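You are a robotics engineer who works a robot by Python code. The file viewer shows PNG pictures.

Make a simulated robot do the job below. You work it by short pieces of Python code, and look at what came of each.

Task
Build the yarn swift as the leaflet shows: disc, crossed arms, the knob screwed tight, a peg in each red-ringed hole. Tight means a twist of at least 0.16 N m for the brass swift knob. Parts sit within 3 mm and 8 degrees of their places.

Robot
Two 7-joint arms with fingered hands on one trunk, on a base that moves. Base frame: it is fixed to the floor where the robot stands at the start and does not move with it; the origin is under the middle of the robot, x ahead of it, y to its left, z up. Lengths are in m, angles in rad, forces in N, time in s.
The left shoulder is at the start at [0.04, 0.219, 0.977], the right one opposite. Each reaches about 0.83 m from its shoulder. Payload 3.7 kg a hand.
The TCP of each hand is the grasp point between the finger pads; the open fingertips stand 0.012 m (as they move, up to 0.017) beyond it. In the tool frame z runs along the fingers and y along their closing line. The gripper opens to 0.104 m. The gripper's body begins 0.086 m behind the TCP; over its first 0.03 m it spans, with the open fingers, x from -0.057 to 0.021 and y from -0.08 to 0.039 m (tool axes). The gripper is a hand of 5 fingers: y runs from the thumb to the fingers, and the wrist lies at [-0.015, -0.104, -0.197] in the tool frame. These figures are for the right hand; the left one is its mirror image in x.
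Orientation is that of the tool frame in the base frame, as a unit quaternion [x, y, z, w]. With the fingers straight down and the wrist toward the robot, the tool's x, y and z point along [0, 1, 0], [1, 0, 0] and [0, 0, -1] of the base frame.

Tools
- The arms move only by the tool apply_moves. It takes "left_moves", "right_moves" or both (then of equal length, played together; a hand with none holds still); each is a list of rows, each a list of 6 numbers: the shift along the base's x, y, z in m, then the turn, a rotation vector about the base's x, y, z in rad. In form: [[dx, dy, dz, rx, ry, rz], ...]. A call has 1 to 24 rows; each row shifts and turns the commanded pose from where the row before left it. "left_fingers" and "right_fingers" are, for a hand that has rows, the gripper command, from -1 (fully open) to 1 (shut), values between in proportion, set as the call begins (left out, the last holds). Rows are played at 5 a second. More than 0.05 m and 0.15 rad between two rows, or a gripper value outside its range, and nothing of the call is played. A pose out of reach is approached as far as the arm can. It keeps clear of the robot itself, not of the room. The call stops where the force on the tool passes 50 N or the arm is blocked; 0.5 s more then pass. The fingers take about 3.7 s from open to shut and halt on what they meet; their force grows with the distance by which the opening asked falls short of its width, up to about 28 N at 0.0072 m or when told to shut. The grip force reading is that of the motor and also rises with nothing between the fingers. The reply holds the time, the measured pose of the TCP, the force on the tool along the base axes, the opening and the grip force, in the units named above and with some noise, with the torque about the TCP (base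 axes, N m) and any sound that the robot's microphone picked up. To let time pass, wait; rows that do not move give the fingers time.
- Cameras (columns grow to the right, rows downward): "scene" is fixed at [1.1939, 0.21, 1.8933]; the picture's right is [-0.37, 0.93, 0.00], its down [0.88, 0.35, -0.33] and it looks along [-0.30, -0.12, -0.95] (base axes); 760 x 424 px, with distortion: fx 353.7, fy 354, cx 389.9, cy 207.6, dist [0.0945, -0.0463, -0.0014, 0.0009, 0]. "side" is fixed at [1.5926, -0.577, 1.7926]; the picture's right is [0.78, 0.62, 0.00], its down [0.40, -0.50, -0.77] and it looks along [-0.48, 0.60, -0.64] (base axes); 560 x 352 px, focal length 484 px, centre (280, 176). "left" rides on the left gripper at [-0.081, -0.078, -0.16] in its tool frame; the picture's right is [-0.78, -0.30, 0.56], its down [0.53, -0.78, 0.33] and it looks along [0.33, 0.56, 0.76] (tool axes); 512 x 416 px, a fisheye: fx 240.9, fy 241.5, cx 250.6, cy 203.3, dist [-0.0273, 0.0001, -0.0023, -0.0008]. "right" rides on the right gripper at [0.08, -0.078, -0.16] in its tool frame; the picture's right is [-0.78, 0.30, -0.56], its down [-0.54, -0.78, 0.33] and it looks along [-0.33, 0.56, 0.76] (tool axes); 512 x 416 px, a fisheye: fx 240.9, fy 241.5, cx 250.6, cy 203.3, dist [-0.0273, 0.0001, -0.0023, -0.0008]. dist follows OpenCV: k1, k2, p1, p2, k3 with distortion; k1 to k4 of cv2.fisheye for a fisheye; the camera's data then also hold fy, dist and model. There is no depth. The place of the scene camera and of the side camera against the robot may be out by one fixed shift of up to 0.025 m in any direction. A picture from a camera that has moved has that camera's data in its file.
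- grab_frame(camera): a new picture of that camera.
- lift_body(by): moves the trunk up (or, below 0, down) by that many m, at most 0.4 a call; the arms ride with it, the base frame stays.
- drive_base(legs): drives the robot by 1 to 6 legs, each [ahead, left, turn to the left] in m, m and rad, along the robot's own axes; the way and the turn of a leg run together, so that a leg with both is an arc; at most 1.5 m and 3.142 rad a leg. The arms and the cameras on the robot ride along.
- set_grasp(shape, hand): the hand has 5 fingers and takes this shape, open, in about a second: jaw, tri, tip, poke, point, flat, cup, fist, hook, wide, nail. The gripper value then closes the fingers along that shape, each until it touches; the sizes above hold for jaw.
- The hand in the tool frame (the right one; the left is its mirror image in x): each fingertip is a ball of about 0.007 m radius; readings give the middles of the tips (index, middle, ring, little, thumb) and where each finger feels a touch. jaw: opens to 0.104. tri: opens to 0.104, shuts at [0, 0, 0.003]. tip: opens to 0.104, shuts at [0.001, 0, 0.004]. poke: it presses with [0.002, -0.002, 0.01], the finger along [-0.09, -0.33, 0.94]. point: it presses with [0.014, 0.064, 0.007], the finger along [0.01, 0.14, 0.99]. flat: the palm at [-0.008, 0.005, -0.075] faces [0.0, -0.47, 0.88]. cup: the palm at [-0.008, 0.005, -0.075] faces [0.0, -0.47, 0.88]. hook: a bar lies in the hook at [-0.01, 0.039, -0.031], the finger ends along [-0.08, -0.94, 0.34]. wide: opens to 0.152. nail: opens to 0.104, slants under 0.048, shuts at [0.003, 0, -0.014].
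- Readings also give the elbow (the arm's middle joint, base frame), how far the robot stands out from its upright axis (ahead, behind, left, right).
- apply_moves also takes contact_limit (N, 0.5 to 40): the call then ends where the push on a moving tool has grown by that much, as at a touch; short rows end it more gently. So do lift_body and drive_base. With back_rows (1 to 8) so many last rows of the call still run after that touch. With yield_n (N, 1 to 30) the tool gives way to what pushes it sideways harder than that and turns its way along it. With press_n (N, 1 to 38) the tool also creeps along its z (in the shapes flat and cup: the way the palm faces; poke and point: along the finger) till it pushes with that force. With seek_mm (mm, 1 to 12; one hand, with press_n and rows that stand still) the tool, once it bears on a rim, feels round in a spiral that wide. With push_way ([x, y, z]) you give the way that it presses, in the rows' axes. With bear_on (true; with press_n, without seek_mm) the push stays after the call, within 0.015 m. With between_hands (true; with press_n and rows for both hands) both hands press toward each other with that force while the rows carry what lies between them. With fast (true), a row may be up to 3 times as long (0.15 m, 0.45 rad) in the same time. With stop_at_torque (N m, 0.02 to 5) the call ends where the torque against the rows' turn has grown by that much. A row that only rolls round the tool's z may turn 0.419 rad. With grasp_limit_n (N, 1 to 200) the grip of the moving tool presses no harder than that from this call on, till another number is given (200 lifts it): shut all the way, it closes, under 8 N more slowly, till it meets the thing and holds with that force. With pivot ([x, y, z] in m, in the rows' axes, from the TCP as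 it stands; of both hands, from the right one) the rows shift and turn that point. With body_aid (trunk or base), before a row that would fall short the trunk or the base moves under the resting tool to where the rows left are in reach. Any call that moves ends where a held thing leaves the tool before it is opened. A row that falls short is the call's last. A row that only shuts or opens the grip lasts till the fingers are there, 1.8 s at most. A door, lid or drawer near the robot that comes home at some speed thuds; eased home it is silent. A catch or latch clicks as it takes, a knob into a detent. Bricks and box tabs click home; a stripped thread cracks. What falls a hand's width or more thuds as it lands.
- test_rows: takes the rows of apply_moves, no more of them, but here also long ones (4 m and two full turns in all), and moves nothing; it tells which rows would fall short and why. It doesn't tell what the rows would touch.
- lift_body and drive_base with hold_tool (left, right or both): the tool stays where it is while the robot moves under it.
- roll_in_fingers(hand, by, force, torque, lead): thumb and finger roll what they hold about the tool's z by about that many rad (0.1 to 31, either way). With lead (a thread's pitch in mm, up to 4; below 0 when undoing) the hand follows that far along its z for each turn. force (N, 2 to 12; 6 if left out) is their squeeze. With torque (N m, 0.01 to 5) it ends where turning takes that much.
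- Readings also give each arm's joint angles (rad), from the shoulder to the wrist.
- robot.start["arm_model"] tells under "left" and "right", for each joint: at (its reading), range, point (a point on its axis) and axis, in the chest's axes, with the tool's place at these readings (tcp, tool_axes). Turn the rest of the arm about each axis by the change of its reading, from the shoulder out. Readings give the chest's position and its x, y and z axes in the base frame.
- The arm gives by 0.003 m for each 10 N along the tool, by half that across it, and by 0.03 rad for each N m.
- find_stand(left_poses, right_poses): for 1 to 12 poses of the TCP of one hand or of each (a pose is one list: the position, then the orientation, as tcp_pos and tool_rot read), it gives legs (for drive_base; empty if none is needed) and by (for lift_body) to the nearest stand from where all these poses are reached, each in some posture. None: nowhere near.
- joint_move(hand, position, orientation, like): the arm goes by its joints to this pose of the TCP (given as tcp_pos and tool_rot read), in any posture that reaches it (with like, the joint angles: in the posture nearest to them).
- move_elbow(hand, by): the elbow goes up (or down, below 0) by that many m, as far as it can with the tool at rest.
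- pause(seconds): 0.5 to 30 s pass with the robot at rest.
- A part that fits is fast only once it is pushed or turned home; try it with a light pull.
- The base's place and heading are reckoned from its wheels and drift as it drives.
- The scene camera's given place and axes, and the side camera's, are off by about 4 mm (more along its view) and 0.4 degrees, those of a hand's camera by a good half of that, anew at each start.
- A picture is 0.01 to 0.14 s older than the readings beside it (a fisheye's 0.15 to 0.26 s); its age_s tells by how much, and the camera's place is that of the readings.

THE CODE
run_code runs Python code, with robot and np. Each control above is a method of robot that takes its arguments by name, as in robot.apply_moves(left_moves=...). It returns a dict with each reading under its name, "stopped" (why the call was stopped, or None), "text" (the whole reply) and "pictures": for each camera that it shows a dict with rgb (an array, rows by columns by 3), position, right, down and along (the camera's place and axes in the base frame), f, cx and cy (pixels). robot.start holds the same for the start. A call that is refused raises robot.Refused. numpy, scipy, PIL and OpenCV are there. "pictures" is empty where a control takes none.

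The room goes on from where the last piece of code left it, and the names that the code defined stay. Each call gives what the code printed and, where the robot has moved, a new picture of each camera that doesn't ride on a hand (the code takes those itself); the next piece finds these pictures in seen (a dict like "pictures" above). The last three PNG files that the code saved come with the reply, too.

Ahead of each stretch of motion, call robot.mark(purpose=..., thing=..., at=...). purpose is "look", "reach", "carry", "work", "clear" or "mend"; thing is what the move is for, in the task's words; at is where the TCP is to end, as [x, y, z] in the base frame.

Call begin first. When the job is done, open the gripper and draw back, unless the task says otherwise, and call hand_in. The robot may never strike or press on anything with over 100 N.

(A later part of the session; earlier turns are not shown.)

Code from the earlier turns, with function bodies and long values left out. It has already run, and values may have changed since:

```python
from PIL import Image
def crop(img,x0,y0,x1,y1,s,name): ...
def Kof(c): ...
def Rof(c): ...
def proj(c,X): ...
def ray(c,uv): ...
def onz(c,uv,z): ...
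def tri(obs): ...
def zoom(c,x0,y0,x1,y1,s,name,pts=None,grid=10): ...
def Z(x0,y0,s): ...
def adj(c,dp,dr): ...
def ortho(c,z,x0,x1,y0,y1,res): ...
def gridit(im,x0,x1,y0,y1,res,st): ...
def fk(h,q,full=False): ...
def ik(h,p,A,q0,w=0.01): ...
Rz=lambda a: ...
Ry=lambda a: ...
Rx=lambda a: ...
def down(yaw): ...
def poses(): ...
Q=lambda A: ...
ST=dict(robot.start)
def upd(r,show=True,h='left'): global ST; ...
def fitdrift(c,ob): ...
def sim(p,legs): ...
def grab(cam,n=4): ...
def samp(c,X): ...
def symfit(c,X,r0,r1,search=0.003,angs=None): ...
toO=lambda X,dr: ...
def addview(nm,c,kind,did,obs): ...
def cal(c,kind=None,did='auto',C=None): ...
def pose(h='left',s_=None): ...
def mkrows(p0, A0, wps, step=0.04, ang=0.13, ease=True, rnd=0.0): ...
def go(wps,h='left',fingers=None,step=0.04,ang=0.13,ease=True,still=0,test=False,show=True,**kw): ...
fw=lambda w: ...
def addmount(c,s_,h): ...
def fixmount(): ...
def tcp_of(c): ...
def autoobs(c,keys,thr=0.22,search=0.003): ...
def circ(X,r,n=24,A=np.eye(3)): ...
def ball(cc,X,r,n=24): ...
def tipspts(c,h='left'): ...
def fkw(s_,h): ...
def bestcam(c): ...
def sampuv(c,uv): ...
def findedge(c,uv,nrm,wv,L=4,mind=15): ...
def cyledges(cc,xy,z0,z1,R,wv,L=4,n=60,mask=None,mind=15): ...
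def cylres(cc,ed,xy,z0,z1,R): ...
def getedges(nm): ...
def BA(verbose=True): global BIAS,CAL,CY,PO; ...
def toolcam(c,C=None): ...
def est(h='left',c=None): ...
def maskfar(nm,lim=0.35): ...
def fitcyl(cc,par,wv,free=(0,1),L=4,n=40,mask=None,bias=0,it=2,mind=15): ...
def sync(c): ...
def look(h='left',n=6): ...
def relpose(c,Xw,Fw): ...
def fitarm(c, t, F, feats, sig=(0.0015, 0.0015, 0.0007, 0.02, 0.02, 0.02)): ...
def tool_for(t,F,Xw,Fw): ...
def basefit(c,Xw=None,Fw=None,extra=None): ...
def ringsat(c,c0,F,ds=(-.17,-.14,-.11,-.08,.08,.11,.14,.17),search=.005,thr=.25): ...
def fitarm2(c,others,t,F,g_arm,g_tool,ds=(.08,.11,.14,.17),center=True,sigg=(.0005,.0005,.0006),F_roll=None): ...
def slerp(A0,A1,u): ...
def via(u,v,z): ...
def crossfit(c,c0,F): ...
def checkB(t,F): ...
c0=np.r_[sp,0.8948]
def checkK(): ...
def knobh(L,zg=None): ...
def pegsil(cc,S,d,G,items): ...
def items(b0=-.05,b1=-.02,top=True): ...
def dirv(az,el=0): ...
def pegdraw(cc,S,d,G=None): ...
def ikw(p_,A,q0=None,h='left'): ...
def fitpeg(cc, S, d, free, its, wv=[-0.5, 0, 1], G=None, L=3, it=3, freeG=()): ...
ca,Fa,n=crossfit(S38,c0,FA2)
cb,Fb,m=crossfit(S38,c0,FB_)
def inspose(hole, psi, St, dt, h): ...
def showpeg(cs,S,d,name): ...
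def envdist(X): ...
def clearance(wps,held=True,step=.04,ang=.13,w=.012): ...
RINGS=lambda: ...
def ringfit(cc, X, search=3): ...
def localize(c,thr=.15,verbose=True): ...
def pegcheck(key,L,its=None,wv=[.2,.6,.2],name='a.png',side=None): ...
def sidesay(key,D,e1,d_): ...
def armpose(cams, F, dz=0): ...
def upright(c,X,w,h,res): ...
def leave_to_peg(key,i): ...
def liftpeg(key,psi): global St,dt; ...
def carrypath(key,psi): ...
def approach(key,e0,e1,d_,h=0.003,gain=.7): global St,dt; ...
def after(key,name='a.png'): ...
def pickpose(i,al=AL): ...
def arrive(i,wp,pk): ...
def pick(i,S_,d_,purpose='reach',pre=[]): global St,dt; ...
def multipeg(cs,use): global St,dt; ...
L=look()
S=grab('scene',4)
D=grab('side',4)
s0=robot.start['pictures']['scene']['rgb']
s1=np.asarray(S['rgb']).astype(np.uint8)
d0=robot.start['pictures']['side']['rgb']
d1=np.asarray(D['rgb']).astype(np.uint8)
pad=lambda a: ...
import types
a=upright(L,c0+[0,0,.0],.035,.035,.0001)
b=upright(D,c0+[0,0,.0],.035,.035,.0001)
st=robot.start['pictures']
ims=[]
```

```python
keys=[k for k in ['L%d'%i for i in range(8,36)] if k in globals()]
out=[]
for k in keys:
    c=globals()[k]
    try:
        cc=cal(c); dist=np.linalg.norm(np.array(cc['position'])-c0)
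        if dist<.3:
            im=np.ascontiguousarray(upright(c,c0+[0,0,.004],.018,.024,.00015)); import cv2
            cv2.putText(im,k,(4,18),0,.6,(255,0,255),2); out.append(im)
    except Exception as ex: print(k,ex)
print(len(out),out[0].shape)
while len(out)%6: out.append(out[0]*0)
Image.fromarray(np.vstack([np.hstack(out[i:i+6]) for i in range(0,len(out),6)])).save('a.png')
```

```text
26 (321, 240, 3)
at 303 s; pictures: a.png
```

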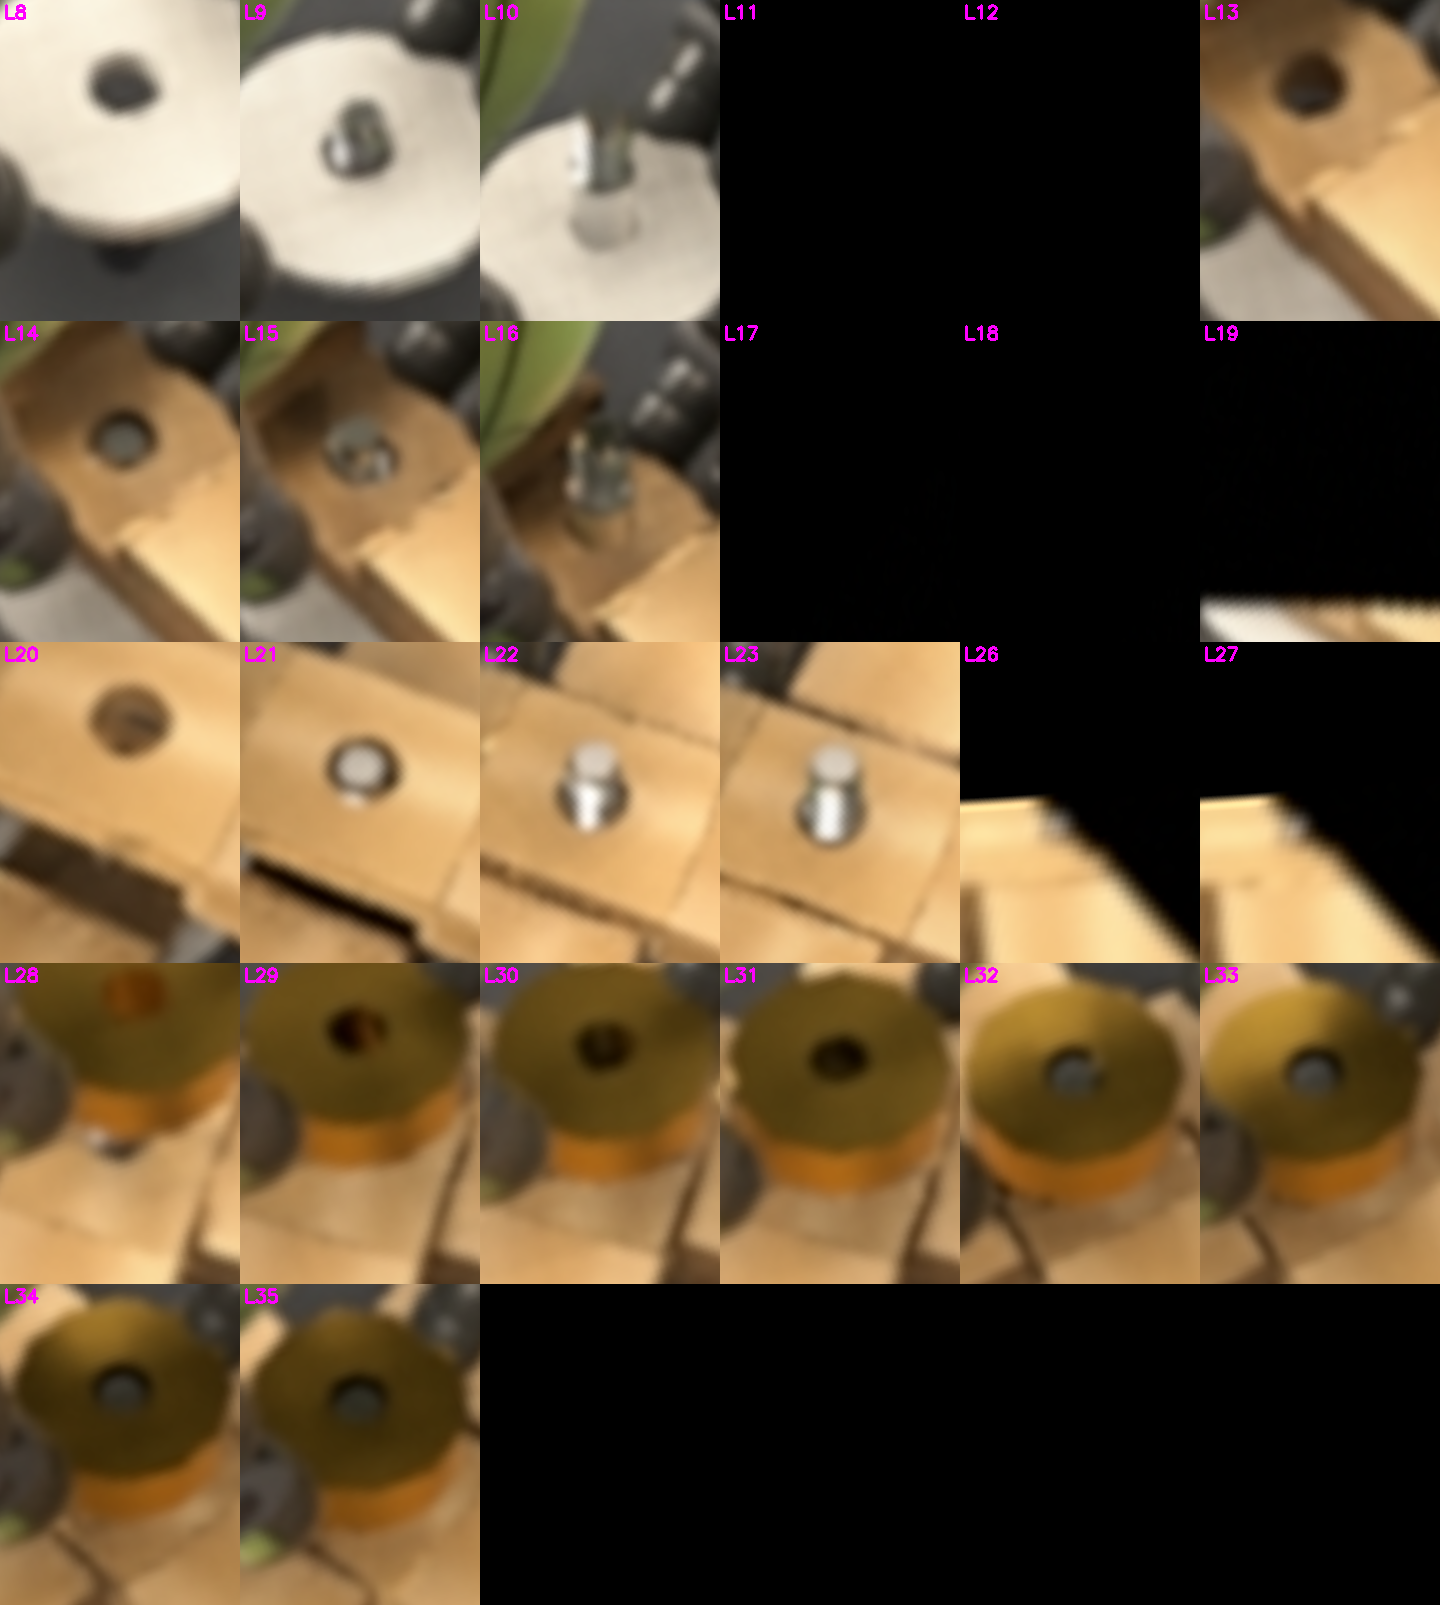

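Request:
hand_in()

```text
Handed in.
```

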